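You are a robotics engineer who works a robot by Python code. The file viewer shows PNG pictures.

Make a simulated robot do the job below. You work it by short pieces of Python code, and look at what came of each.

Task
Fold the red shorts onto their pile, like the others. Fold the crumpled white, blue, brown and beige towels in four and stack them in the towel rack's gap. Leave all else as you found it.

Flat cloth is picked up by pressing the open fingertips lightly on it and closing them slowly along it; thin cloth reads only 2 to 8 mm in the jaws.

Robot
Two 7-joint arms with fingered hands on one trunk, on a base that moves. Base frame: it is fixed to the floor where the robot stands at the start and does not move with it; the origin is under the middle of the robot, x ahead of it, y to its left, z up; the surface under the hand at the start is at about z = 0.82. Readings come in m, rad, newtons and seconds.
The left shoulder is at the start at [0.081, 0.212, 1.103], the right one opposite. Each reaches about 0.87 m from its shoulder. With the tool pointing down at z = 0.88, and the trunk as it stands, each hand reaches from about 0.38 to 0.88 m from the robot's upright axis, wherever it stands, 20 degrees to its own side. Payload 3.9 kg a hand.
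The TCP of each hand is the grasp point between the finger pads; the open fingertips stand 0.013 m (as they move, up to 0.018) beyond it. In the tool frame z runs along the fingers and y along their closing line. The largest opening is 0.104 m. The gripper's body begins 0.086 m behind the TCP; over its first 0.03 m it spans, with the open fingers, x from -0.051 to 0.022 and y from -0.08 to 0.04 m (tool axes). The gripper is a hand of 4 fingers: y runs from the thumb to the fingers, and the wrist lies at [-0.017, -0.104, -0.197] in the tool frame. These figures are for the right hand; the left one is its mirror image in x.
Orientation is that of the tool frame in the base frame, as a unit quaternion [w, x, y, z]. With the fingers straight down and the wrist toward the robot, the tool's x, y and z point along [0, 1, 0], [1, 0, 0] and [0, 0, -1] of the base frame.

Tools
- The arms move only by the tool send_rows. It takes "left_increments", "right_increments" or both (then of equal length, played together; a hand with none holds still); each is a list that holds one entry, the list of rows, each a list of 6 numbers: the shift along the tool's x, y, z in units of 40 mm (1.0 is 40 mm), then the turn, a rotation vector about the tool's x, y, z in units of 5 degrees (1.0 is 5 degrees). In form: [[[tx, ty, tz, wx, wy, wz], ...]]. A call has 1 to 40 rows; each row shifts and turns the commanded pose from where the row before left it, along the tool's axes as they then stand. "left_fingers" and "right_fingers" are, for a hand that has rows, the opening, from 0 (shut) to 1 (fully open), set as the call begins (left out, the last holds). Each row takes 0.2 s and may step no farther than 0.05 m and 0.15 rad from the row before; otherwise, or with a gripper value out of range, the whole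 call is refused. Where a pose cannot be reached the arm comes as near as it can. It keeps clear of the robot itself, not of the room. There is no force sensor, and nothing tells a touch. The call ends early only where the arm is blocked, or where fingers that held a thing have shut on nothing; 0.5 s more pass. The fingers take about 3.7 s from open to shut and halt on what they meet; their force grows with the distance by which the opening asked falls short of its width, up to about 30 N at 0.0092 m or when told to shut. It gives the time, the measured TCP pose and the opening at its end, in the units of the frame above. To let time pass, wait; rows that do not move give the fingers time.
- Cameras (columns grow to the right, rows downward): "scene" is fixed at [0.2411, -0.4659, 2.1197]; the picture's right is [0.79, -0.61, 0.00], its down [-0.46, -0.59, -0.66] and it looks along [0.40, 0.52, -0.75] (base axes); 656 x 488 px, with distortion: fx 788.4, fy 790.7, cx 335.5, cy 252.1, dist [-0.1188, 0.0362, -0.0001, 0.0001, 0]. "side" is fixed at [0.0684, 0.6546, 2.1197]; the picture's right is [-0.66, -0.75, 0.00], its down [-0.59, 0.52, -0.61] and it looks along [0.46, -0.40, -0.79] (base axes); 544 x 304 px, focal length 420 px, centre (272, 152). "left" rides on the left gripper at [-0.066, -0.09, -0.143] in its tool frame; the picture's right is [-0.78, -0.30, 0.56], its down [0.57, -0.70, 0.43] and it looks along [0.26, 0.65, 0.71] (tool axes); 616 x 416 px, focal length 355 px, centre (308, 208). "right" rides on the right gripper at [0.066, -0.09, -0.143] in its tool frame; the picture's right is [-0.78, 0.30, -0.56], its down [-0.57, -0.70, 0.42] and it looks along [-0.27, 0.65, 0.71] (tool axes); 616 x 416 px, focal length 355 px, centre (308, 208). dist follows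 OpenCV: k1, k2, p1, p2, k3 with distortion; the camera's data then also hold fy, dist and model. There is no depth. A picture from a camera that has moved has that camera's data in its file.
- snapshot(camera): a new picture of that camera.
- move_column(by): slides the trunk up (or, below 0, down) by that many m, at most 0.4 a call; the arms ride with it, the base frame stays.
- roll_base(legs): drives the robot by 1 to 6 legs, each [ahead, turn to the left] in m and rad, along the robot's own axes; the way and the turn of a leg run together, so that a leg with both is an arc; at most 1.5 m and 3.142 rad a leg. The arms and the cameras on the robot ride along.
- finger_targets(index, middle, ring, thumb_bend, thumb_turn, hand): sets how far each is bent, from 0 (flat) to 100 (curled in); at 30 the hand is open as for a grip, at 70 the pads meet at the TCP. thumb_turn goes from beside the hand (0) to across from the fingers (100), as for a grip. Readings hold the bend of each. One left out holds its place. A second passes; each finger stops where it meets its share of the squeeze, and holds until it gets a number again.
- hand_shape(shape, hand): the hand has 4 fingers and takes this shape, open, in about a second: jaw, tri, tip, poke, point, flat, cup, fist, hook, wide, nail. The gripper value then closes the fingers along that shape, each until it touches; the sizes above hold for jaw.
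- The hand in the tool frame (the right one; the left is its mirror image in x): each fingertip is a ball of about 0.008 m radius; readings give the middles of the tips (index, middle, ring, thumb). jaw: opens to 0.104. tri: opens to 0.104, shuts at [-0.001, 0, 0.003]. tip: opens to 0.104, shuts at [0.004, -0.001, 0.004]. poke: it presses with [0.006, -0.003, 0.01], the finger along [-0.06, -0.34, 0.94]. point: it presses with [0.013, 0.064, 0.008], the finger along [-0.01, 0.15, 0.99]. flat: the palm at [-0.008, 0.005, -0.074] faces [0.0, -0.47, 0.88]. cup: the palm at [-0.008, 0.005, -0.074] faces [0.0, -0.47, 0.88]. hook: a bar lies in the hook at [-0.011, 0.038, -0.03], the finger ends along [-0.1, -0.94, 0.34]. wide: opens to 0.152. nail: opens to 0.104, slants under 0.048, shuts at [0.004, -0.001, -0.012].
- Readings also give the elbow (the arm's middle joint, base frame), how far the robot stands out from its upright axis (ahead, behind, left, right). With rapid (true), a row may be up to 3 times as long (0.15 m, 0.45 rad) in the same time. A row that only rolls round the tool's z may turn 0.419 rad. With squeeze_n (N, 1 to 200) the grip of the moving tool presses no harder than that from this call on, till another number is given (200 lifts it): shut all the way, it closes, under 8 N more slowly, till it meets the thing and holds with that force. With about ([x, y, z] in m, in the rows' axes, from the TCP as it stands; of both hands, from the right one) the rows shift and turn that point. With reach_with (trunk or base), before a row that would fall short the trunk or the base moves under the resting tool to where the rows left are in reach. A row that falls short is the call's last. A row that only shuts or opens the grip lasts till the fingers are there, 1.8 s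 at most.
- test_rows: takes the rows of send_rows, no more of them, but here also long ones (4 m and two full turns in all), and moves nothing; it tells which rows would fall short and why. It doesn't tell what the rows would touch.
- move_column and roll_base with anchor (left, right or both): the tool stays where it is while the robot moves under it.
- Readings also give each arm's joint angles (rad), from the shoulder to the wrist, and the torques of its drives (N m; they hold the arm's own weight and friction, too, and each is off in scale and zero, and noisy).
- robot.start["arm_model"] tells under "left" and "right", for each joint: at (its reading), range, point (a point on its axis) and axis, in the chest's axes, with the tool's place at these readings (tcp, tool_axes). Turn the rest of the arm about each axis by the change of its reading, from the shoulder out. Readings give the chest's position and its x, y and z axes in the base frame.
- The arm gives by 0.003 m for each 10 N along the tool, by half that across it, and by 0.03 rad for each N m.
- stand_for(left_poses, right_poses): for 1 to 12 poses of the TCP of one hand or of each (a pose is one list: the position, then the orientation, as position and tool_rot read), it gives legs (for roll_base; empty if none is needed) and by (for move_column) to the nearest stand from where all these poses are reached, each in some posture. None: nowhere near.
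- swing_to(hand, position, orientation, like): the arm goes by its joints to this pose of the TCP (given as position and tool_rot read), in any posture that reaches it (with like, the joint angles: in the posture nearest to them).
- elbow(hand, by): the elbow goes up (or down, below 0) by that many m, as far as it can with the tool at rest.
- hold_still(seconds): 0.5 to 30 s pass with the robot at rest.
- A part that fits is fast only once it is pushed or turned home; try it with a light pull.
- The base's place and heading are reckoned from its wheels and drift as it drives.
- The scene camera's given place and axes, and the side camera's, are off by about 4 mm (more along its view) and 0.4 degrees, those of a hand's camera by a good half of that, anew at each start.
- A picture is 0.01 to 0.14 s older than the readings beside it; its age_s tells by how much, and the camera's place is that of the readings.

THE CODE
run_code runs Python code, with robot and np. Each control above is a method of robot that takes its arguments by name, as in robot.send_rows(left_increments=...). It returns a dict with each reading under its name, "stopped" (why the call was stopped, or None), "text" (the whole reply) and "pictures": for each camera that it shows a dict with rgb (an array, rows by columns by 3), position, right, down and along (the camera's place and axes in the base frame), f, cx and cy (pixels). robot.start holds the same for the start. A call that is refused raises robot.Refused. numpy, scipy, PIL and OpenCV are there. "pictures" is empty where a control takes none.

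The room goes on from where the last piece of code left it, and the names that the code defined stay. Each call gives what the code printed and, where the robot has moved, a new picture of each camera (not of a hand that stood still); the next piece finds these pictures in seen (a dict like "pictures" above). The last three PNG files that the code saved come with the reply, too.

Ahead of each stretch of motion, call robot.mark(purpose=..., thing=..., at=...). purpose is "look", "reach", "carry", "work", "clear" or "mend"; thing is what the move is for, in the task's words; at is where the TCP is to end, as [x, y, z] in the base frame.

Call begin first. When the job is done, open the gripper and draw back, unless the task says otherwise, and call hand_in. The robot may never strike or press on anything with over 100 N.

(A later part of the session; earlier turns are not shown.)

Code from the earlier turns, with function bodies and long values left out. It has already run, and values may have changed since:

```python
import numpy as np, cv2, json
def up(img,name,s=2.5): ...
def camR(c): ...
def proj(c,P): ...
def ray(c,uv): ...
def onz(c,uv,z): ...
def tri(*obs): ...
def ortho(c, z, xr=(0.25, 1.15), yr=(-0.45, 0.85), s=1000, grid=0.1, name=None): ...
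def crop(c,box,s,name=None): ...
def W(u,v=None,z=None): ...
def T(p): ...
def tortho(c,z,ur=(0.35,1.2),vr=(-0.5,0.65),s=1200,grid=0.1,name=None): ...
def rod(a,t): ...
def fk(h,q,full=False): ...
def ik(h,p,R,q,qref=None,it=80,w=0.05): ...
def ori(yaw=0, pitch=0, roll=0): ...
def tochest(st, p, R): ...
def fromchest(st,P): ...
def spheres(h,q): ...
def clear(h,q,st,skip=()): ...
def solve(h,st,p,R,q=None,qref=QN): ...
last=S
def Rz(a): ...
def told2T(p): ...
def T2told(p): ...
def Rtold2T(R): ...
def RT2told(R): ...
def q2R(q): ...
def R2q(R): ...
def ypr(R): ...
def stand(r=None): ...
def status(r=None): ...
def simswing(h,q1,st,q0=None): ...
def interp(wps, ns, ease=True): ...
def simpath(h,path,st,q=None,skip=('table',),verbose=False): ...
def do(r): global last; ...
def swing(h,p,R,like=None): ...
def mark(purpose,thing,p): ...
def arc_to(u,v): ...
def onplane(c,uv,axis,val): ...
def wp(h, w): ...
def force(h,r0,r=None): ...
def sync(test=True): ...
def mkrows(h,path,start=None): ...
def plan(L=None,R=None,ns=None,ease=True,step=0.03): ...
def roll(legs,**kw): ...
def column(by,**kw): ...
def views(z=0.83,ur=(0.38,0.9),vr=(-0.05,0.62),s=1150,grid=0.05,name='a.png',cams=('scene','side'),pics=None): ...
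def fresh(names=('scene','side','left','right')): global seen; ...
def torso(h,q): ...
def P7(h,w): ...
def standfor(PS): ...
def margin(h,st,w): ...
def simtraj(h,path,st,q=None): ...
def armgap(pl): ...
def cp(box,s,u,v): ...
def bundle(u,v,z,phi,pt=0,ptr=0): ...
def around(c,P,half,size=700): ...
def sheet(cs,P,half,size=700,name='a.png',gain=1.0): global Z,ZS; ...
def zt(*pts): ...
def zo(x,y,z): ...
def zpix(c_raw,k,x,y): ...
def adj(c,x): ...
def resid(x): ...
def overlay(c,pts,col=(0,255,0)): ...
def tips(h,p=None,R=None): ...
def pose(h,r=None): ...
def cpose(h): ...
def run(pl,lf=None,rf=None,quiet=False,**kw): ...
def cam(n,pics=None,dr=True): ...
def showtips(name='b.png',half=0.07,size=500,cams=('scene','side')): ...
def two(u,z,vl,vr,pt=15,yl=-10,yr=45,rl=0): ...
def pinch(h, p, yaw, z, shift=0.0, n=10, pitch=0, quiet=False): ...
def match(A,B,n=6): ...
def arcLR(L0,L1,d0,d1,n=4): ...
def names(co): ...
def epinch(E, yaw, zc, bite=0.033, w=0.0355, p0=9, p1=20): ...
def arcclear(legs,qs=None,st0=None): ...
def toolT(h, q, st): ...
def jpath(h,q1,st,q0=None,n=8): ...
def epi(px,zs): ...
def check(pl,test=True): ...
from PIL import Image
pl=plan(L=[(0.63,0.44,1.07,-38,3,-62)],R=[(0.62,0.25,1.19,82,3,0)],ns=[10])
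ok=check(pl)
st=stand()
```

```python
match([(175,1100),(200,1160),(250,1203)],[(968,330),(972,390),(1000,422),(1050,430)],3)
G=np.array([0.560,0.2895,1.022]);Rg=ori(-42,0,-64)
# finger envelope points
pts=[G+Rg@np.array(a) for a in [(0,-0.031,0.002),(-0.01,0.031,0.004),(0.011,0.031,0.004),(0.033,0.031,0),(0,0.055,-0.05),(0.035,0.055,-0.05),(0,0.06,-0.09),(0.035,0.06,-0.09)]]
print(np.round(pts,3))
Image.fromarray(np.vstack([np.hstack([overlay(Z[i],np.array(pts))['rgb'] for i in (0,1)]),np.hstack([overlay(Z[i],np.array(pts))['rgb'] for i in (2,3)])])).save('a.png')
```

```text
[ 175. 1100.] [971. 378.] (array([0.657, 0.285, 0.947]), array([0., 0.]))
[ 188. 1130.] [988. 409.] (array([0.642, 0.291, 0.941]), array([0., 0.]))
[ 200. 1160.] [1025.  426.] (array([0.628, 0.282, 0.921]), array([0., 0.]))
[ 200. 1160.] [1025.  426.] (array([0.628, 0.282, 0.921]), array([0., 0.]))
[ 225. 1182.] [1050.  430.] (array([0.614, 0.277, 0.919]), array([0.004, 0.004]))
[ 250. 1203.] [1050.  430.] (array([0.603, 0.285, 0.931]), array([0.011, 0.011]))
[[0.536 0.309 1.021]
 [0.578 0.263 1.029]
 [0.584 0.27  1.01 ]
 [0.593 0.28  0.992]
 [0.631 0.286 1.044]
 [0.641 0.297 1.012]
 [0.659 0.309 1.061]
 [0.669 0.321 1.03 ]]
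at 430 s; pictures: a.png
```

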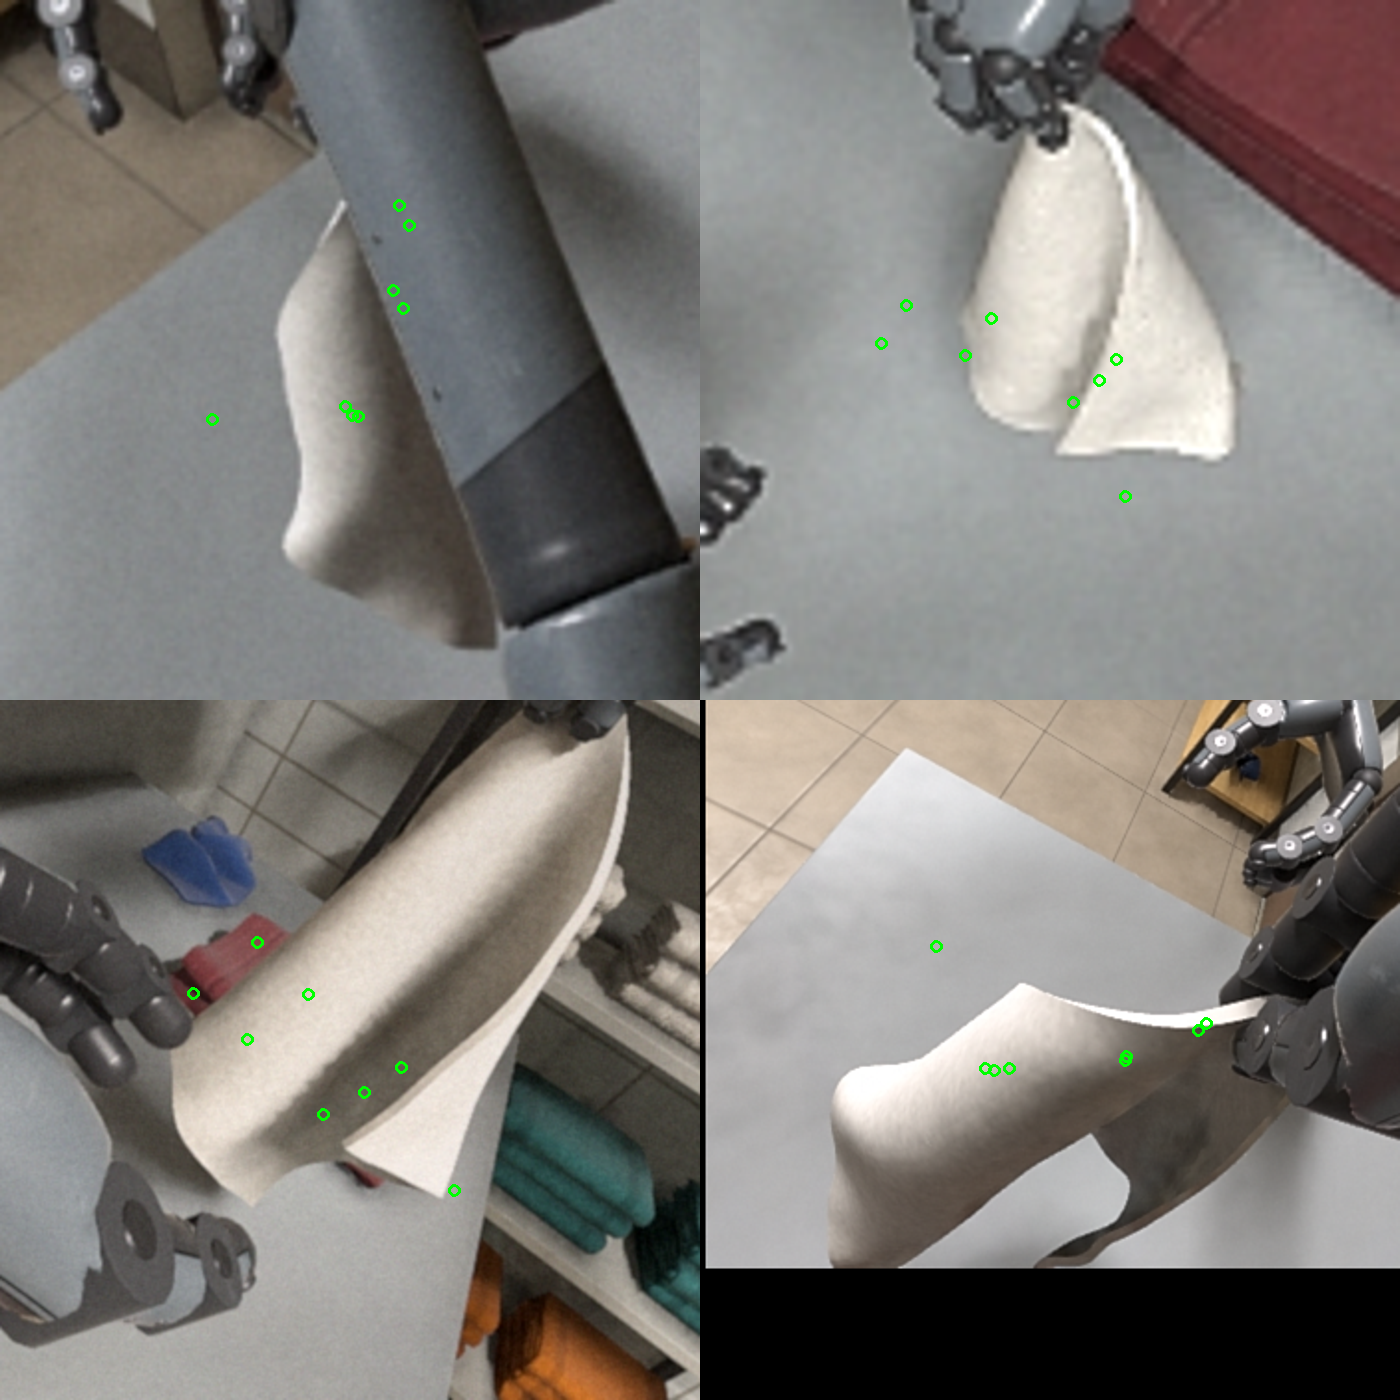

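```python
G=np.array([0.558,0.290,1.022]);Rg=ori(-30,0,-64)
a=G-0.055*Rg[:,2]
pl=plan(L=[(*a,-30,0,-64),(*G,-30,0,-64)],ns=[5,5])
if check(pl):
    mark('reach','white towel',G)
    run(pl,lf=0.4)
    fresh()
    sheet([cam('scene'),cam('side'),cam('left'),cam('right')],G,0.08,600,'a.png',1.0)
```

```text
left 10 rows; max step 0.029 0.041 [ 1.24  1.14 -1.96  1.68  0.43  0.7   1.95] err 0.0001 clr 0.195 ('low', 20, 4)
arm gap 0.154 9 [21, 20]
every row is in reach
t 432.2 stopped None
  left [0.558 0.29  1.021] err [ 0.4  0.5 -1. ] ypr [-29.9   0.  -63.9] w 0.0413 bend [54, 54, 54, 54] q [ 1.2  1.1 -2.   1.6  0.4  0.7  2. ] clr 0.201 low
at 432 s; pictures: scene, left, side, a.png
```

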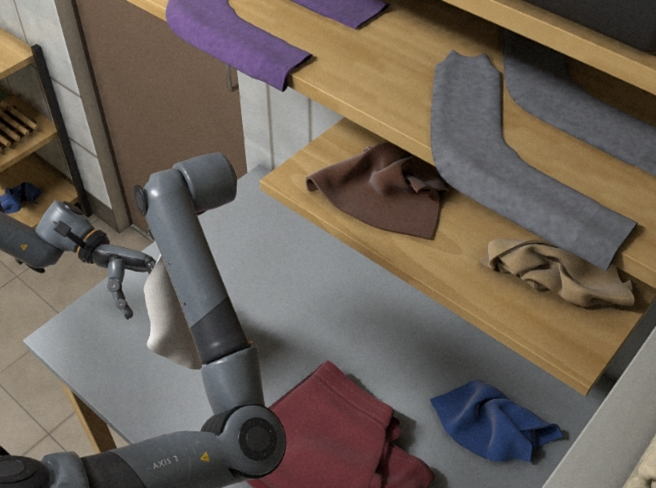

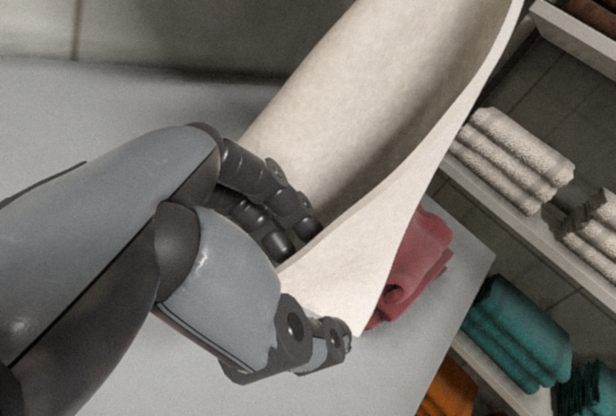

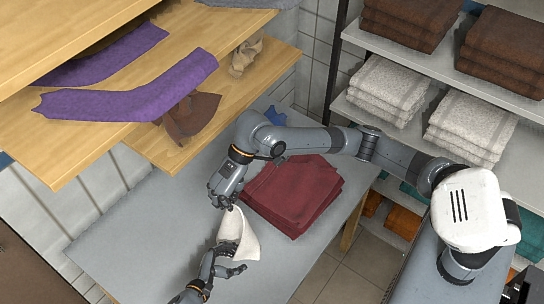

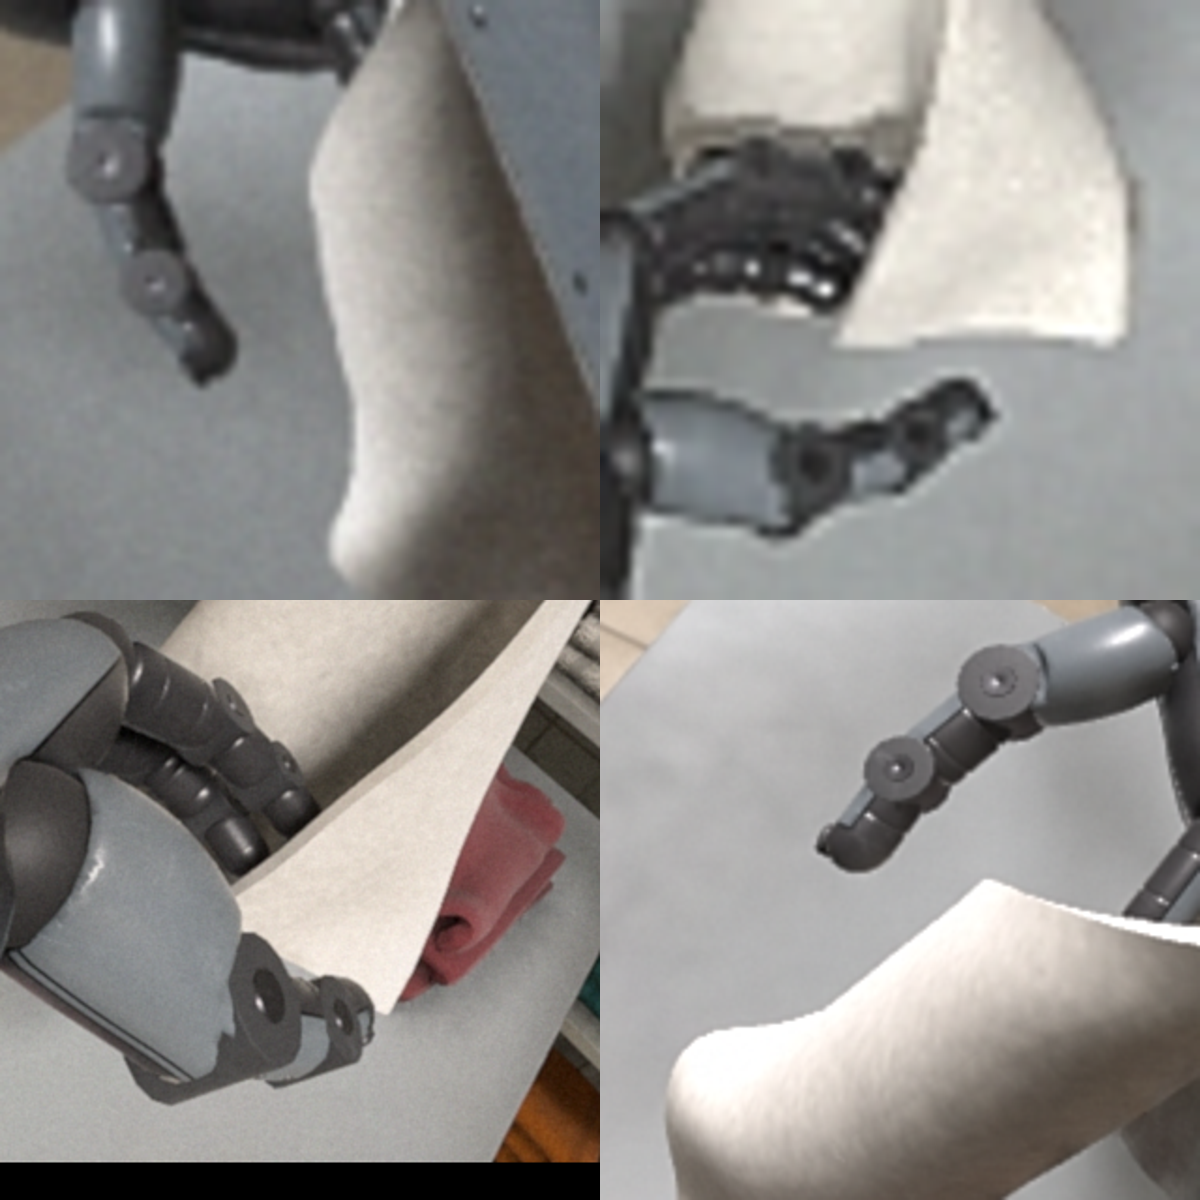

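```python
P,Rr=pose('left')
B=zt((835,345),(988,880)); th=zt((966,403),(862,842),(210,352)); print(B,th,tips('left')[3])
print('B in tool',(B[0]-P)@Rr, 'thumb',(th[0]-P)@Rr)
print(zt((1120,343),(690,1045),(385,1012)))
for a,b in [((865,290),(290,857)),((895,220),(345,812))]:
    r=zt(a,b); print(r,(r[0]-P)@Rr)
```

```text
(array([0.574, 0.308, 1.015]), array([0.002, 0.002])) (array([0.537, 0.302, 1.017]), array([0.003, 0.005, 0.003])) [0.532 0.303 1.02 ]
B in tool [ 0.016  0.005 -0.018] thumb [ 0.003 -0.025  0.002]
(array([0.525, 0.251, 0.978]), array([0.002, 0.005, 0.003]))
(array([0.567, 0.298, 1.037]), array([0.002, 0.002])) [-0.01   0.004 -0.017]
(array([0.568, 0.282, 1.047]), array([0.003, 0.003])) [-0.025  0.013 -0.009]
at 432 s; pictures: none, as the robot has not moved
```

```python
G2=G+Rg@np.array([-0.005,0.004,0.003])
pl=plan(L=[(*G2,-32,0,-64)],ns=[8])
mark('work','white towel',G2)
run(pl,lf=0.0)
fresh()
sheet([cam('scene'),cam('side'),cam('left'),cam('right')],G,0.08,600,'a.png',1.0)
```

```text
t 434.4 stopped None
  left [0.559 0.285 1.023] err [ 0.5  0.9 -1.8] ypr [-31.4   0.  -64. ] w 0.0 bend [68, 70, 72, 70] q [ 1.3  1.1 -2.   1.6  0.4  0.7  2. ] clr 0.195 low
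at 435 s; pictures: scene, left, side, a.png
```

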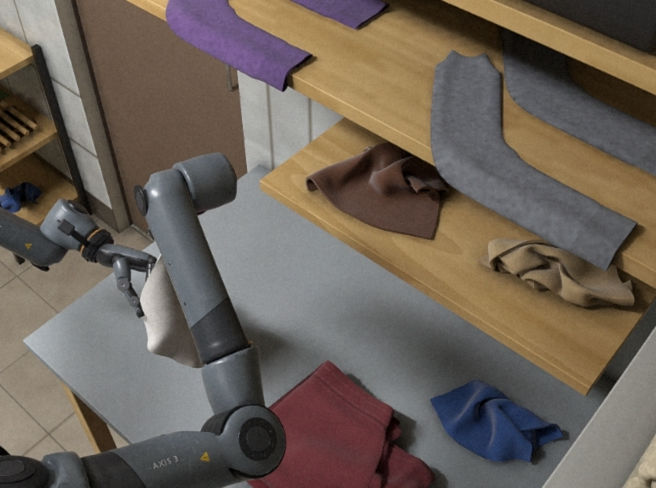

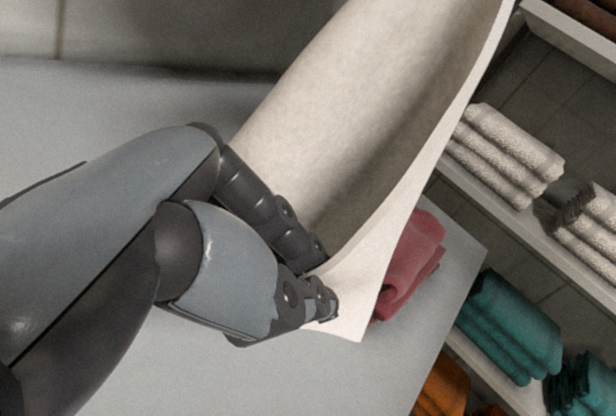

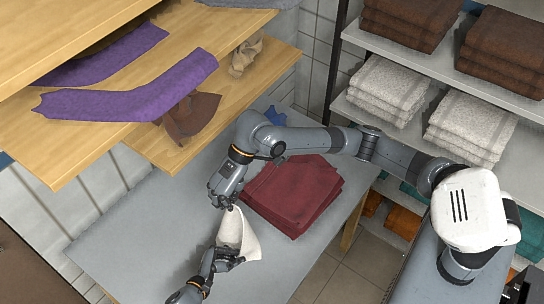

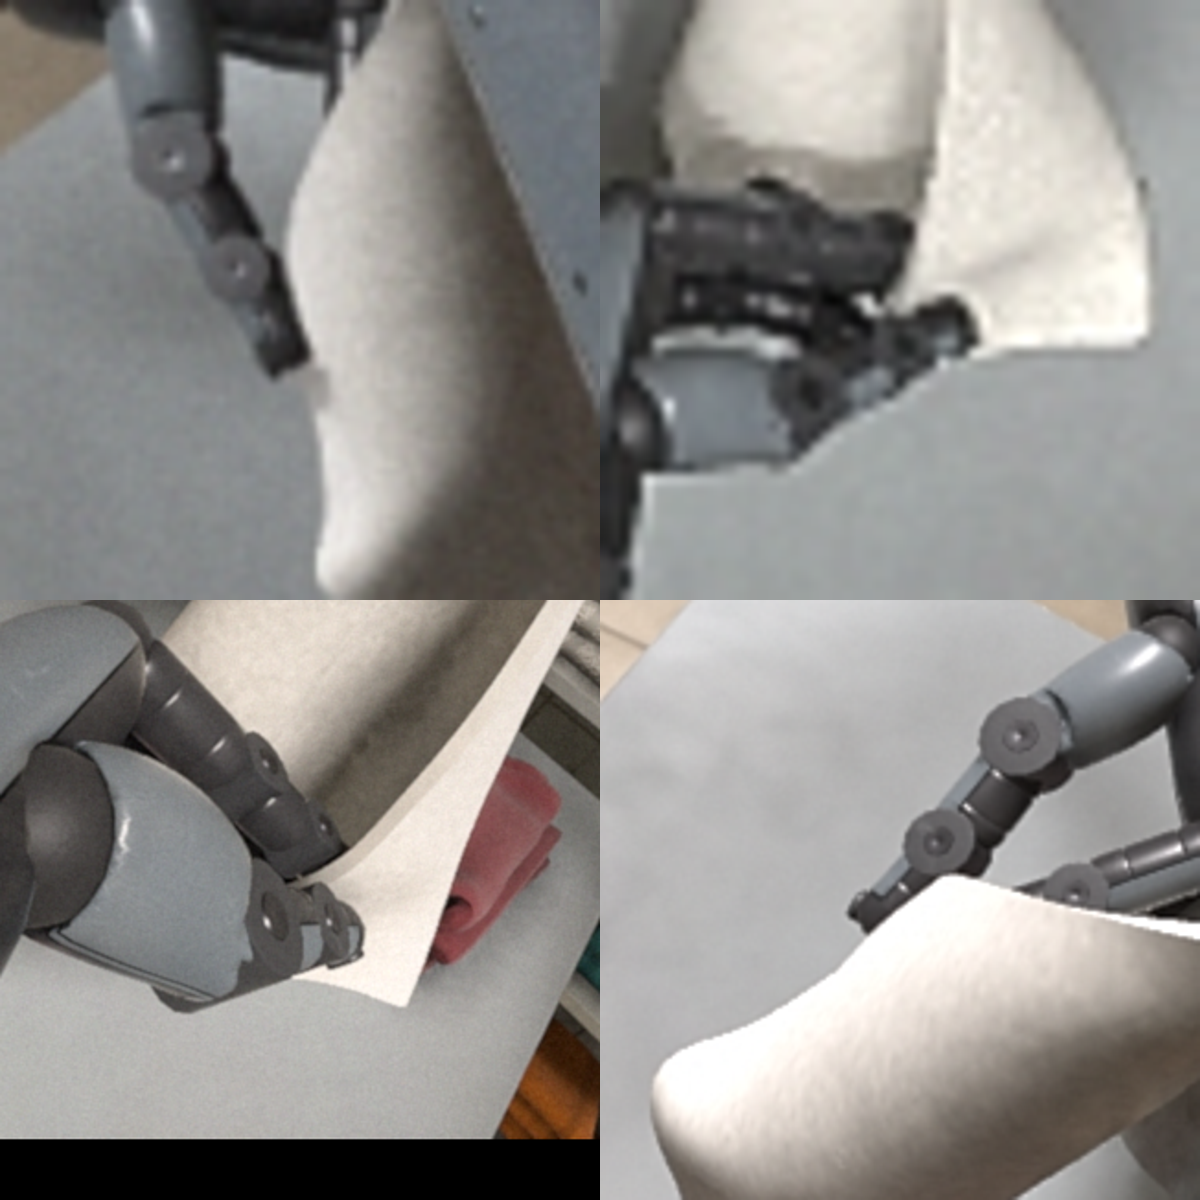

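```python
pl=plan(L=[(0.575,0.35,1.065,-22,0,-42),(0.625,0.385,1.115,-3,0,-12)],R=[(0.622,0.218,1.16,42,1,14),(0.625,0.19,1.115,3,0,32)],ns=[8,8])
d=[np.linalg.norm(a[0]-b[0]) for a,b in zip(pl['left'],pl['right'])];print(np.round(d,3))
if check(pl):
    mark('work','white towel',(0.625,0.385,1.115))
    run(pl)
    fresh()
    sheet([cam('scene'),cam('side'),cam('left'),cam('right')],np.array([0.625,0.29,1.01]),0.2,600,'a.png',1.0)
```

```text
[0.176 0.172 0.169 0.167 0.166 0.167 0.168 0.169 0.17  0.171 0.173 0.177 0.182 0.187 0.192 0.195]
left 16 rows; max step 0.012 0.096 [ 2.21  1.27 -2.54  2.17  0.83 -0.35  1.75] err 0.1677 clr 0.159 ('sock', 18, 13)
right 16 rows; max step 0.008 0.115 [ 0.46  0.64 -0.54  2.16  0.6  -1.27  1.19] err 0.0002 clr 0.073 ('sock', 15, 0)
arm gap 0.099 13 [21, 21]
every row is in reach
t 439.9 stopped None
  left [0.625 0.385 1.114] err [-0.4 -0.3 -0.9] ypr [ -3.   -0.  -11.8] w 0.0 bend [67, 70, 72, 70] q [ 2.2  1.3 -2.5  2.1  0.9 -0.4  1.7] clr 0.183 sock
  right [0.626 0.189 1.115] err [ 0.9 -1.4 -0.4] ypr [ 2.9  0.2 32.1] w 0.0 bend [70, 70, 72, 72] q [ 0.5  0.6 -0.5  2.2  0.6 -1.3  1.2] clr 0.136 low
at 441 s; pictures: scene, right, left, side, a.png
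```

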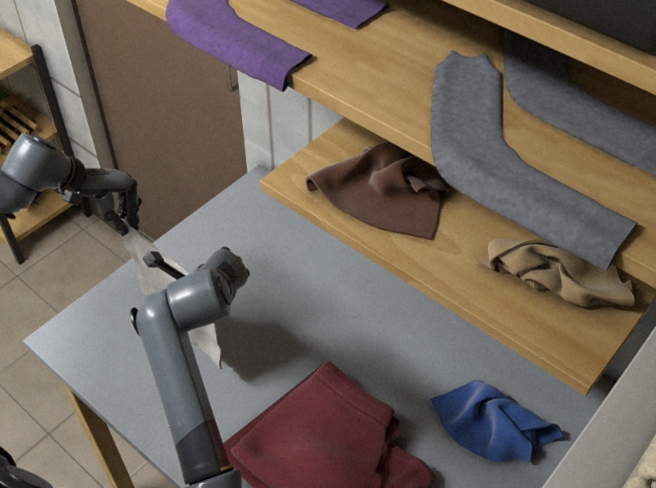

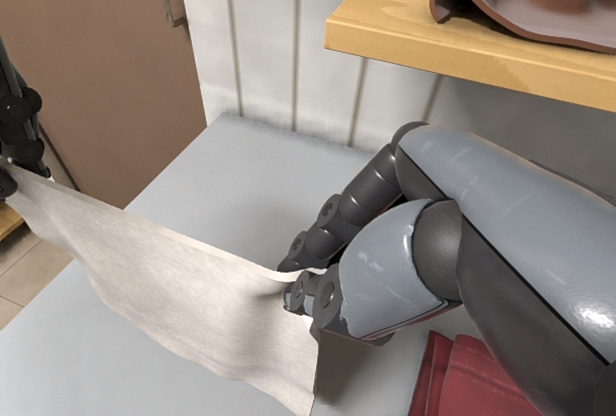

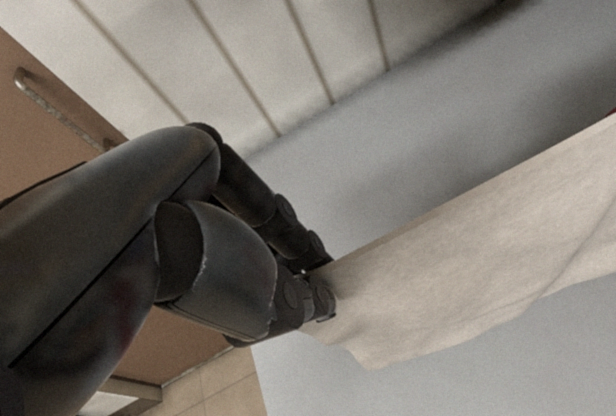

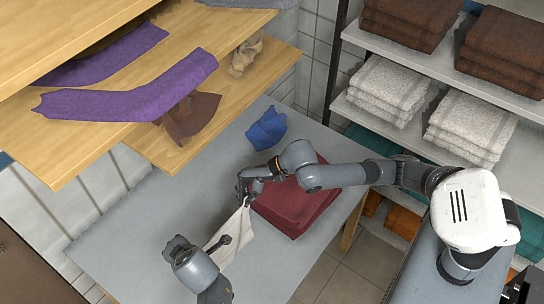

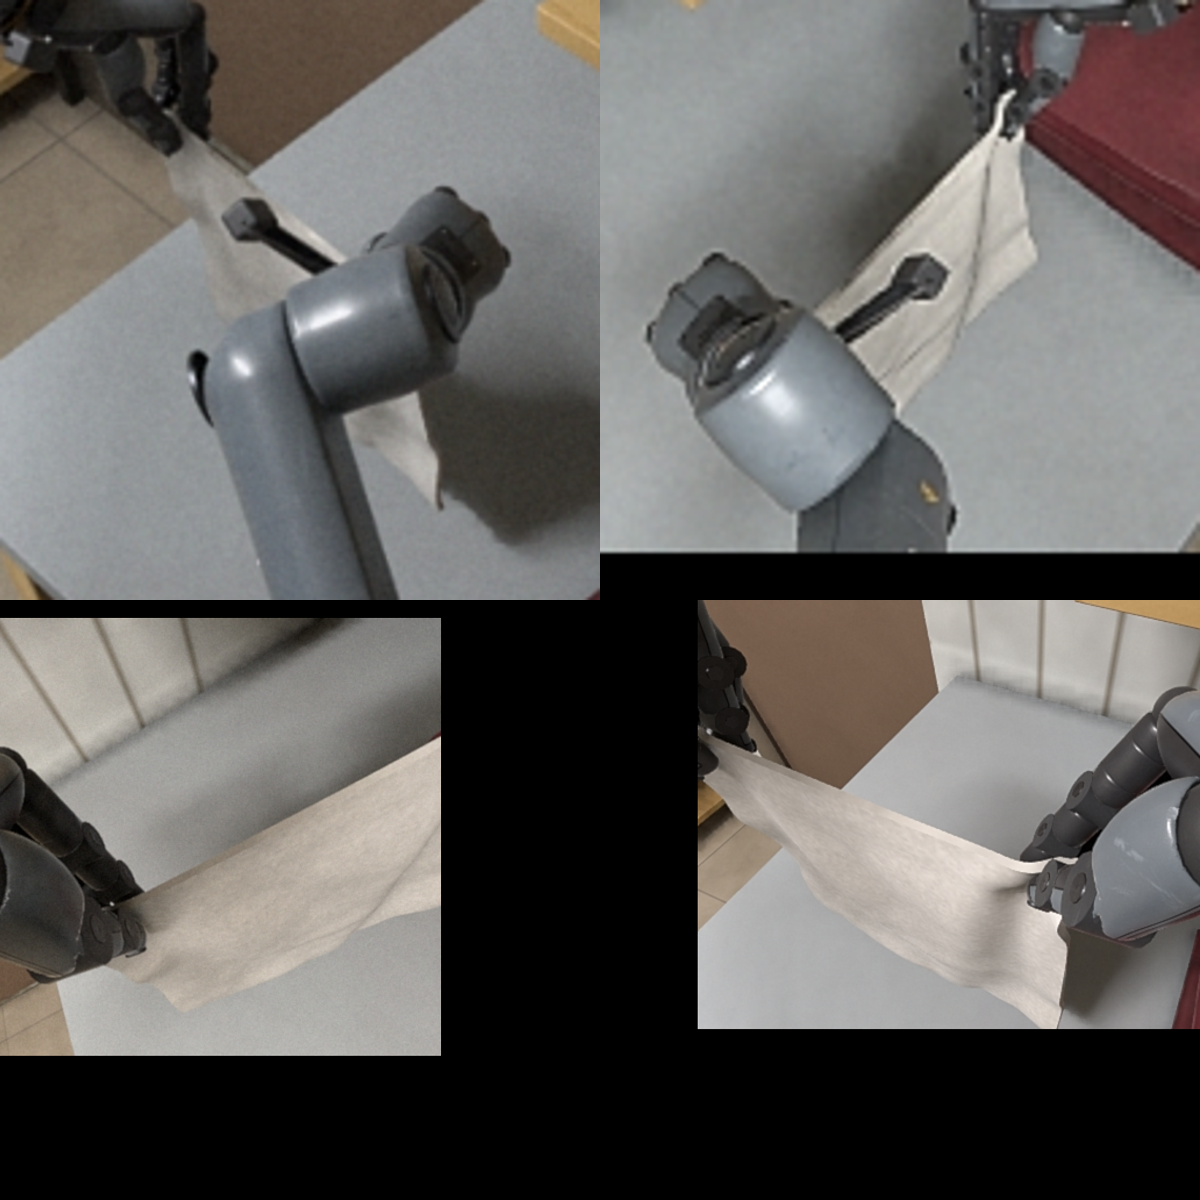

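```python
print(last['left_elbow'],last['right_elbow'])
mark('work','white towel',(0.625,0.385,1.115))
r=roll([[-0.12,0]],anchor='both')
print(r['text'][:400])
fresh()
showtips('b.png',0.06,450)
```

```text
[0.1459, 0.6549, 1.4909] [0.338, -0.104, 1.1169]
t 444.0 stopped None stand [-0.057  0.188  3.344  1.316] out [0.75, 0.24, 0.4, 0.41]
  left [0.624 0.385 1.113] ypr [ -2.5   0.1 -11.7] w 0.0 bend [67.0, 70.0, 72.0, 70.0, 100.0] q [ 2.09  0.89 -2.45  1.66  1.7  -0.21  1.09] clr (np.float64(0.187), 'sock', 15)
  right [0.625 0.19  1.114] ypr [ 2.9  0.2 32. ] w 0.0 bend [70.0, 70.0, 72.0, 72.0, 100.0] q [ 0.74  0.54 -0.55  1.68  0.73 -1.14  1.01] clr (np.float64(0.137), 'low', 19)
clock: 444.0
left_position: [0.5343, 0.5061, 1.1129]
left_tool_rot: [0.078, 0.642, 0.76, -0.065]
left_width: 0.0
left_shape: jaw
left_bend: [67.0, 70.0, 72.0, 70.0, 100.0]
left_fingertips: [[-0.0069, 0.0065, 0.0044], [0.0112, 0.0049, 0.0045], [0.029, 0.0002, 0.0006], [0.0013, -0.0104, 0.0042]]
left_joint angles: [2.094, 0.894, -2.454, 1.658, 1.696, -0.206, 1.094]
left_joint torques: [18.64, 3.19,
at 445 s; pictures: scene, side, b.png
```

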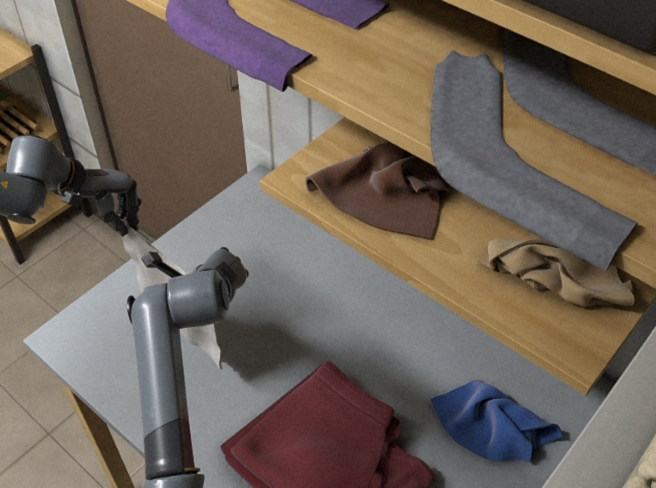

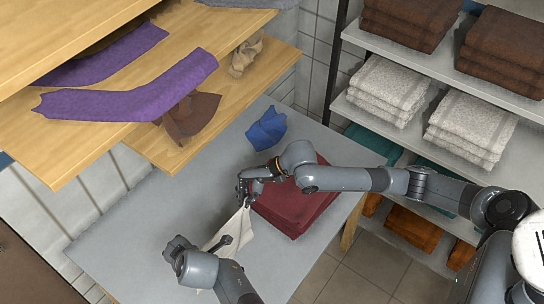

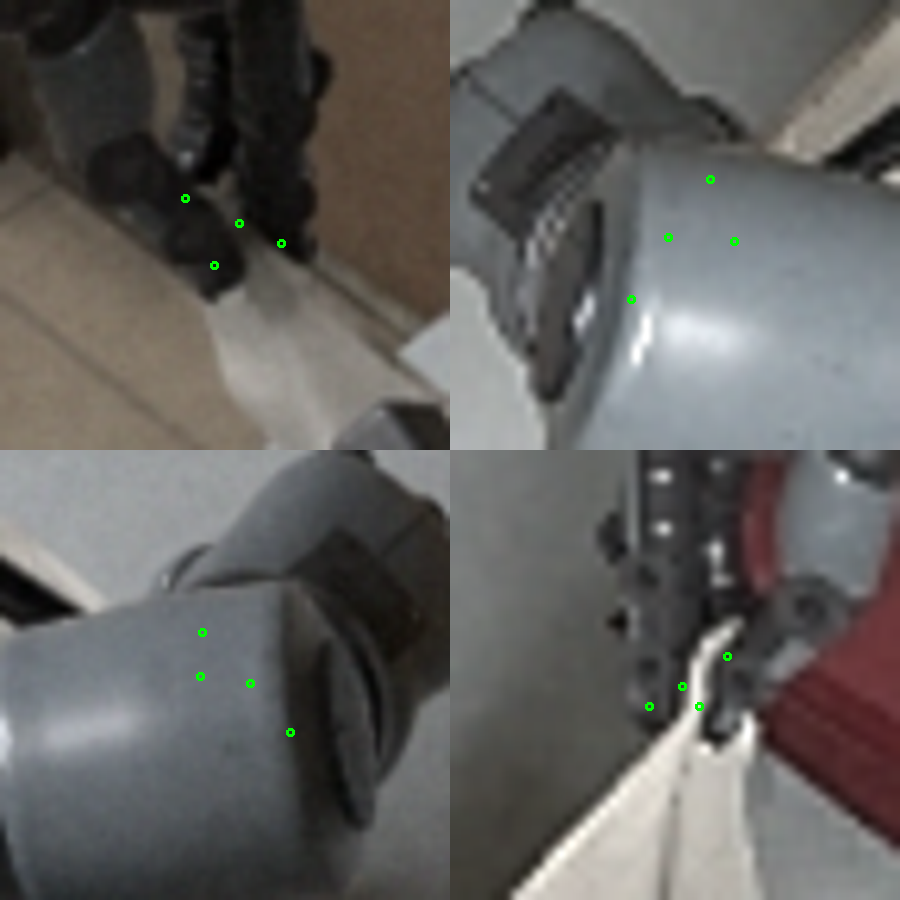

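```python
print(zt((440,508),(1036,258)))
print(zt((183,1010),(800,875)))
def slay(du,vL,vR,rl=-12,rr=32,dz=0):
    pts=[(0.625,1.092,0),(0.62,1.058,0),(0.56,1.025,4),(0.475,0.95,8),(0.432,0.908,8)]
    return [(u+du,vL,z+dz,-3,p,rl) for u,z,p in pts],[(u+du,vR,z+dz,3,p,rr) for u,z,p in pts]
L_,R_=slay(0,0.385,0.19)
pl=plan(L=L_[1:],R=R_[1:],ns=[4,4,6,4])
ok=check(pl)
t=robot.test_rows(**{h+'_increments':[mkrows(h,p)] for h,p in pl.items()}); print(t['text'])
```

```text
(array([0.617, 0.167, 0.892]), array([0.001, 0.001]))
(array([0.622, 0.401, 0.959]), array([0.009, 0.009]))
left 18 rows; max step 0.021 0.023 [ 0.99  1.31 -1.86  2.01 -0.32 -0.57  2.21] err 0.0002 clr 0.192 ('low', 20, 0)
right 18 rows; max step 0.020 0.023 [-0.04  0.51 -0.75  1.97 -0.01 -0.69  1.14] err 0.0002 clr 0.138 ('low', 19, 0)
arm gap 0.132 0 [21, 21]
every row is in reach
every row is in reach
left fingertips at the last pose, as now bent (base frame): [[0.355, 0.46, 0.905], [0.352, 0.477, 0.901], [0.344, 0.495, 0.902], [0.337, 0.465, 0.902]]
right fingertips at the last pose, as now bent (base frame): [[0.382, 0.275, 0.909], [0.388, 0.261, 0.898], [0.391, 0.244, 0.892], [0.375, 0.265, 0.905]]
at 445 s; pictures: scene, side
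```

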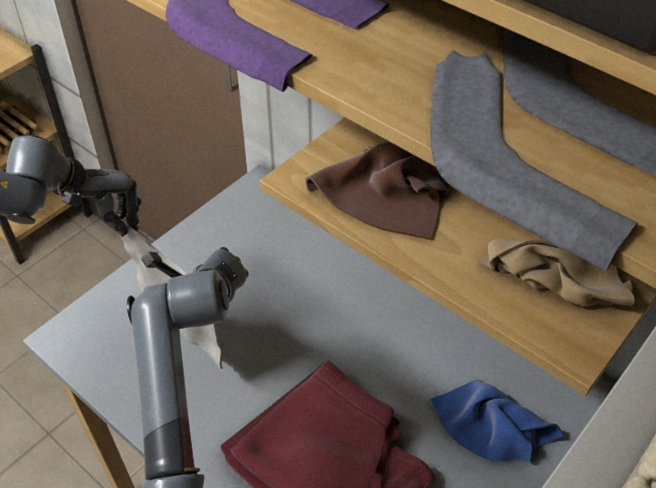

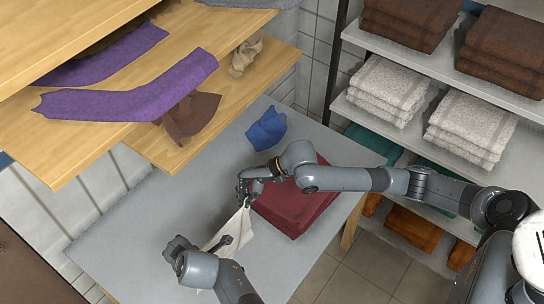

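```python
mark('work','white towel',(0.432,0.385,0.908))
run(pl)
fresh()
views(0.825,(0.36,0.75),(0.05,0.55),1200,0.05,'a.png',('scene','side','left','right'))
```

```text
t 449.4 stopped None
  left [0.432 0.385 0.907] err [ 0.3  0.1 -0.8] ypr [ -2.8   7.9 -12. ] w 0.0 bend [66, 70, 72, 70] q [ 0.9  1.3 -1.7  2.  -0.3 -0.5  2.1] clr 0.392 low
  right [0.431 0.19  0.908] err [-1.1 -0.5 -0.4] ypr [ 3.1  8.  32.2] w 0.0 bend [70, 71, 72, 72] q [-0.   0.5 -0.7  2.  -0.  -0.7  1.1] clr 0.302 rack2
at 449 s; pictures: scene, right, left, side, a.png
```

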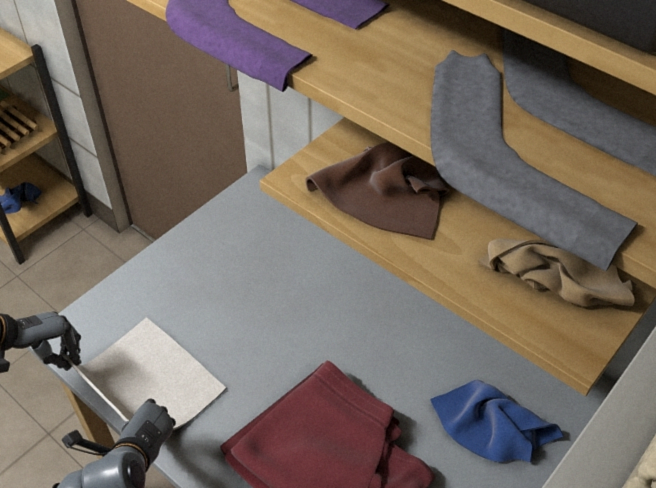

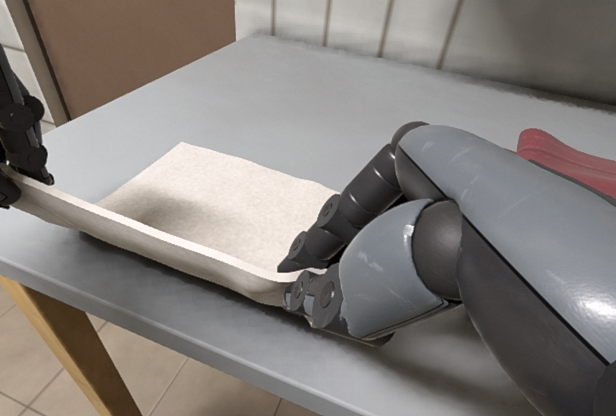

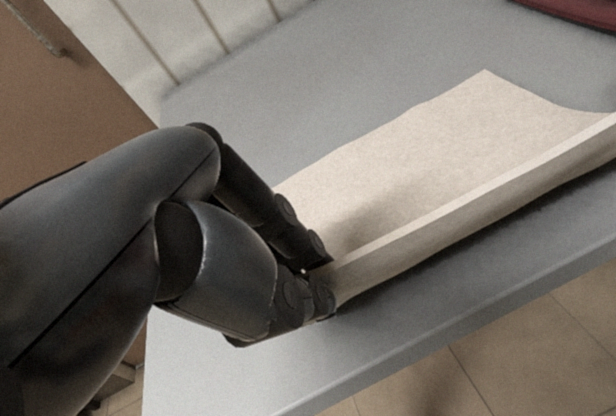

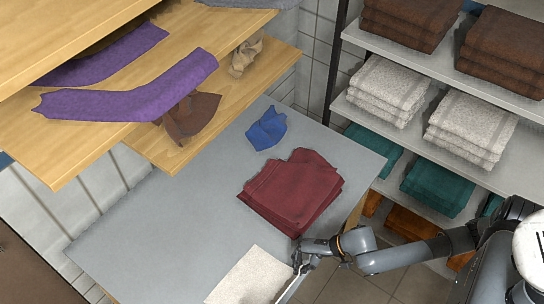

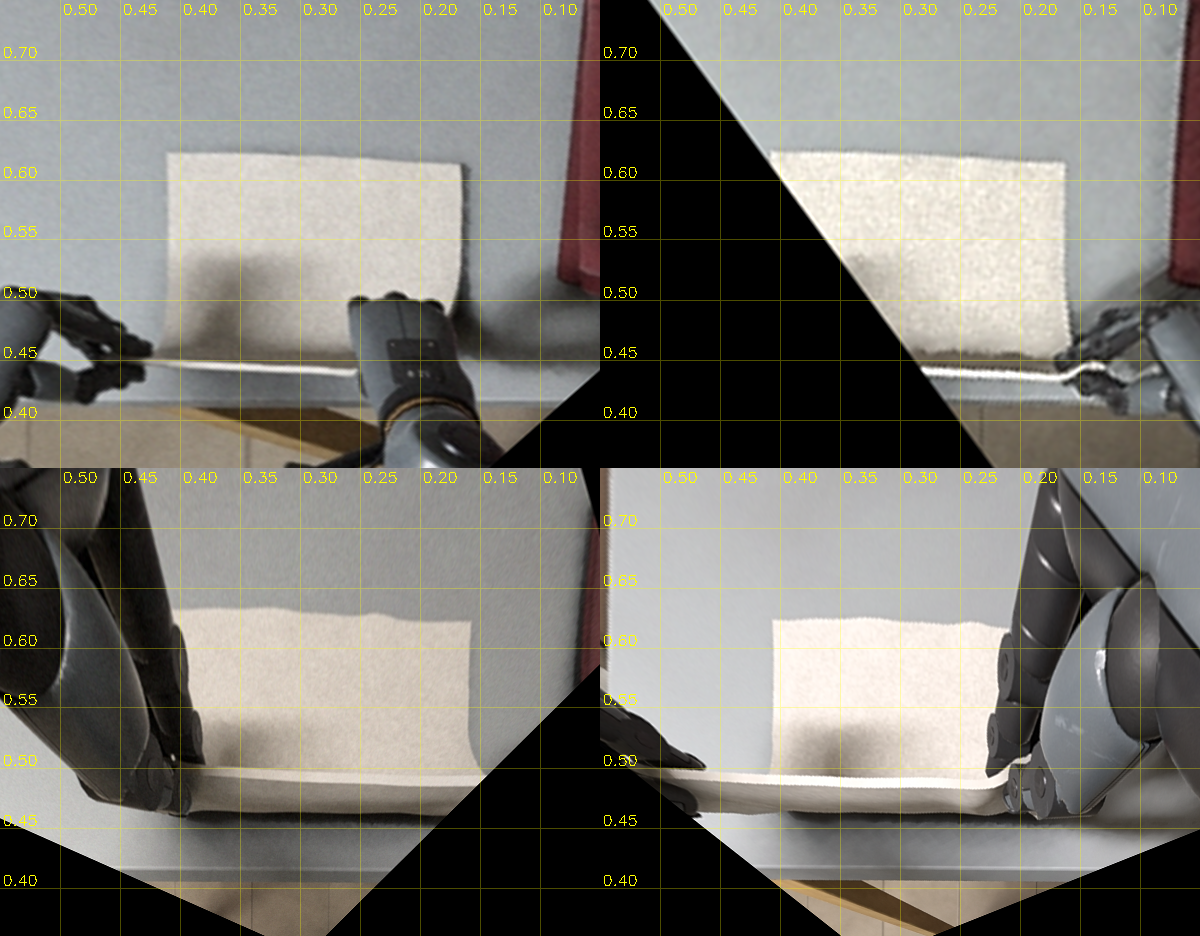

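```python
pl=plan(L=[(0.482,0.386,0.922,-3,3,-10),(0.532,0.386,0.898,-3,-3,-8),(0.578,0.386,0.856,-3,-7,-6)],
        R=[(0.477,0.19,0.922,1,3,30),(0.525,0.19,0.899,0,-3,27),(0.570,0.19,0.858,-1,-7,24)],ns=[4,4,6])
if check(pl):
    mark('work','white towel',(0.578,0.386,0.856))
    run(pl)
    fresh()
    views(0.828,(0.40,0.72),(0.08,0.50),1400,0.05,'a.png',('scene','side','left','right'))
```

```text
left 14 rows; max step 0.015 0.031 [ 1.36  0.78 -2.12  1.39  0.79 -0.33  1.59] err 0.0 clr 0.296 ('low', 18, 13)
right 14 rows; max step 0.014 0.033 [ 0.48  0.36 -0.75  1.37  0.4  -0.87  1.04] err 0.0001 clr 0.274 ('low', 18, 13)
arm gap 0.09 13 [21, 21]
every row is in reach
t 452.7 stopped None
  left [0.58  0.386 0.856] err [ 1.7 -0.3 -0.2] ypr [-2.9 -6.8 -6. ] w 0.0 bend [67, 70, 72, 70] q [ 1.4  0.8 -2.2  1.3  0.8 -0.3  1.6] clr 0.293 low
  right [0.57  0.19  0.858] err [ 0.3 -0.1  0.2] ypr [-1.1 -6.6 24.3] w 0.0 bend [70, 71, 72, 72] q [ 0.5  0.4 -0.7  1.4  0.4 -0.9  1. ] clr 0.274 low
at 453 s; pictures: scene, right, left, side, a.png
```

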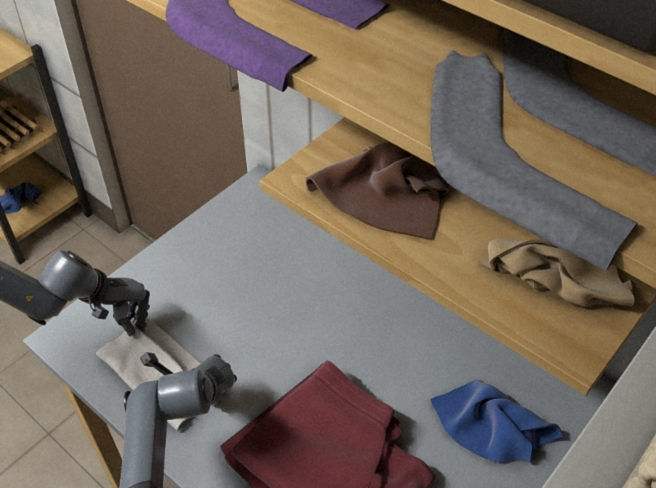

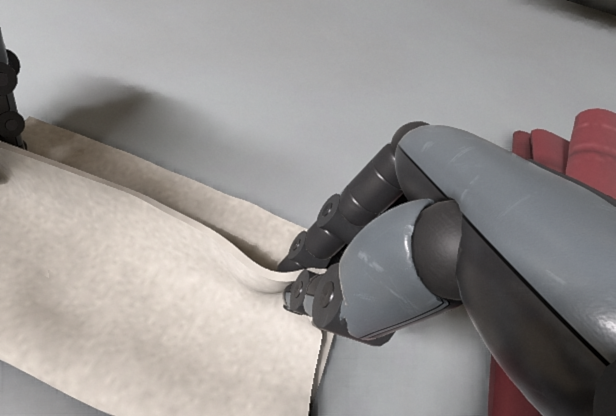

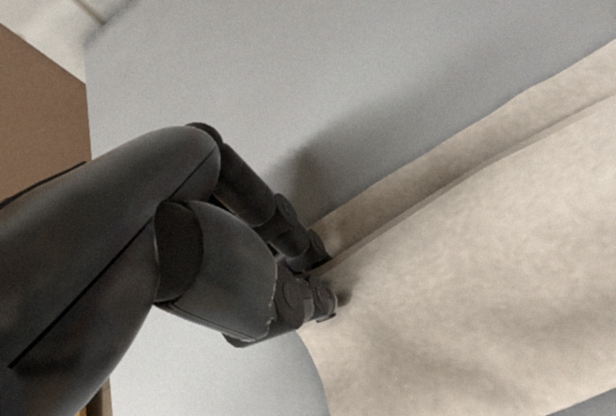

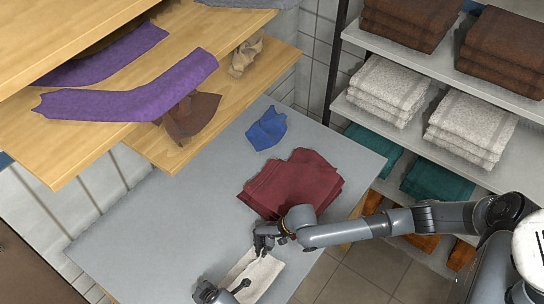

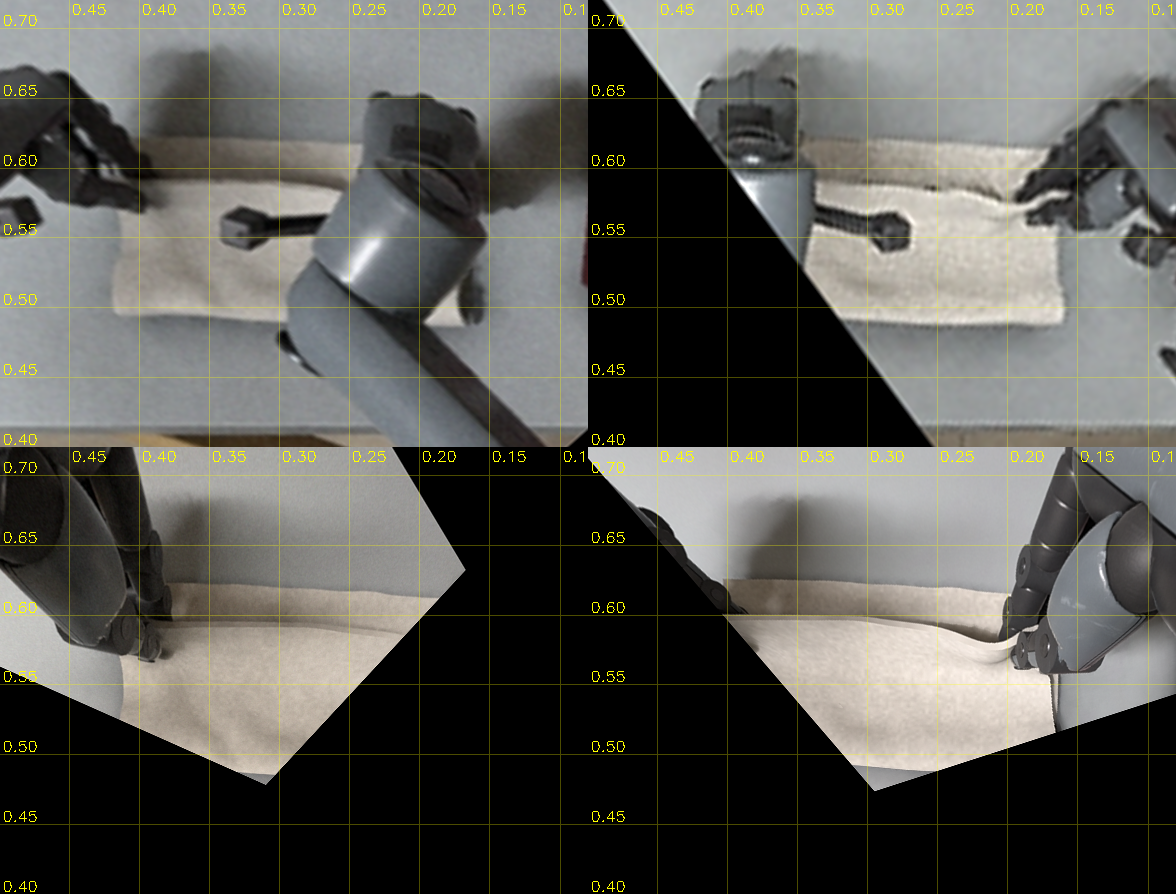

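```python
pl=plan(L=[(0.590,0.384,0.856,-3,-7,-6)],R=[(0.582,0.188,0.858,-1,-7,24)],ns=[3])
run(pl,quiet=True)
fresh(['scene','side'])
views(0.828,(0.44,0.68),(0.10,0.48),1500,0.02,'b.png',('scene','side'))
```

```text
at 454 s; pictures: scene, right, left, side, b.png
```

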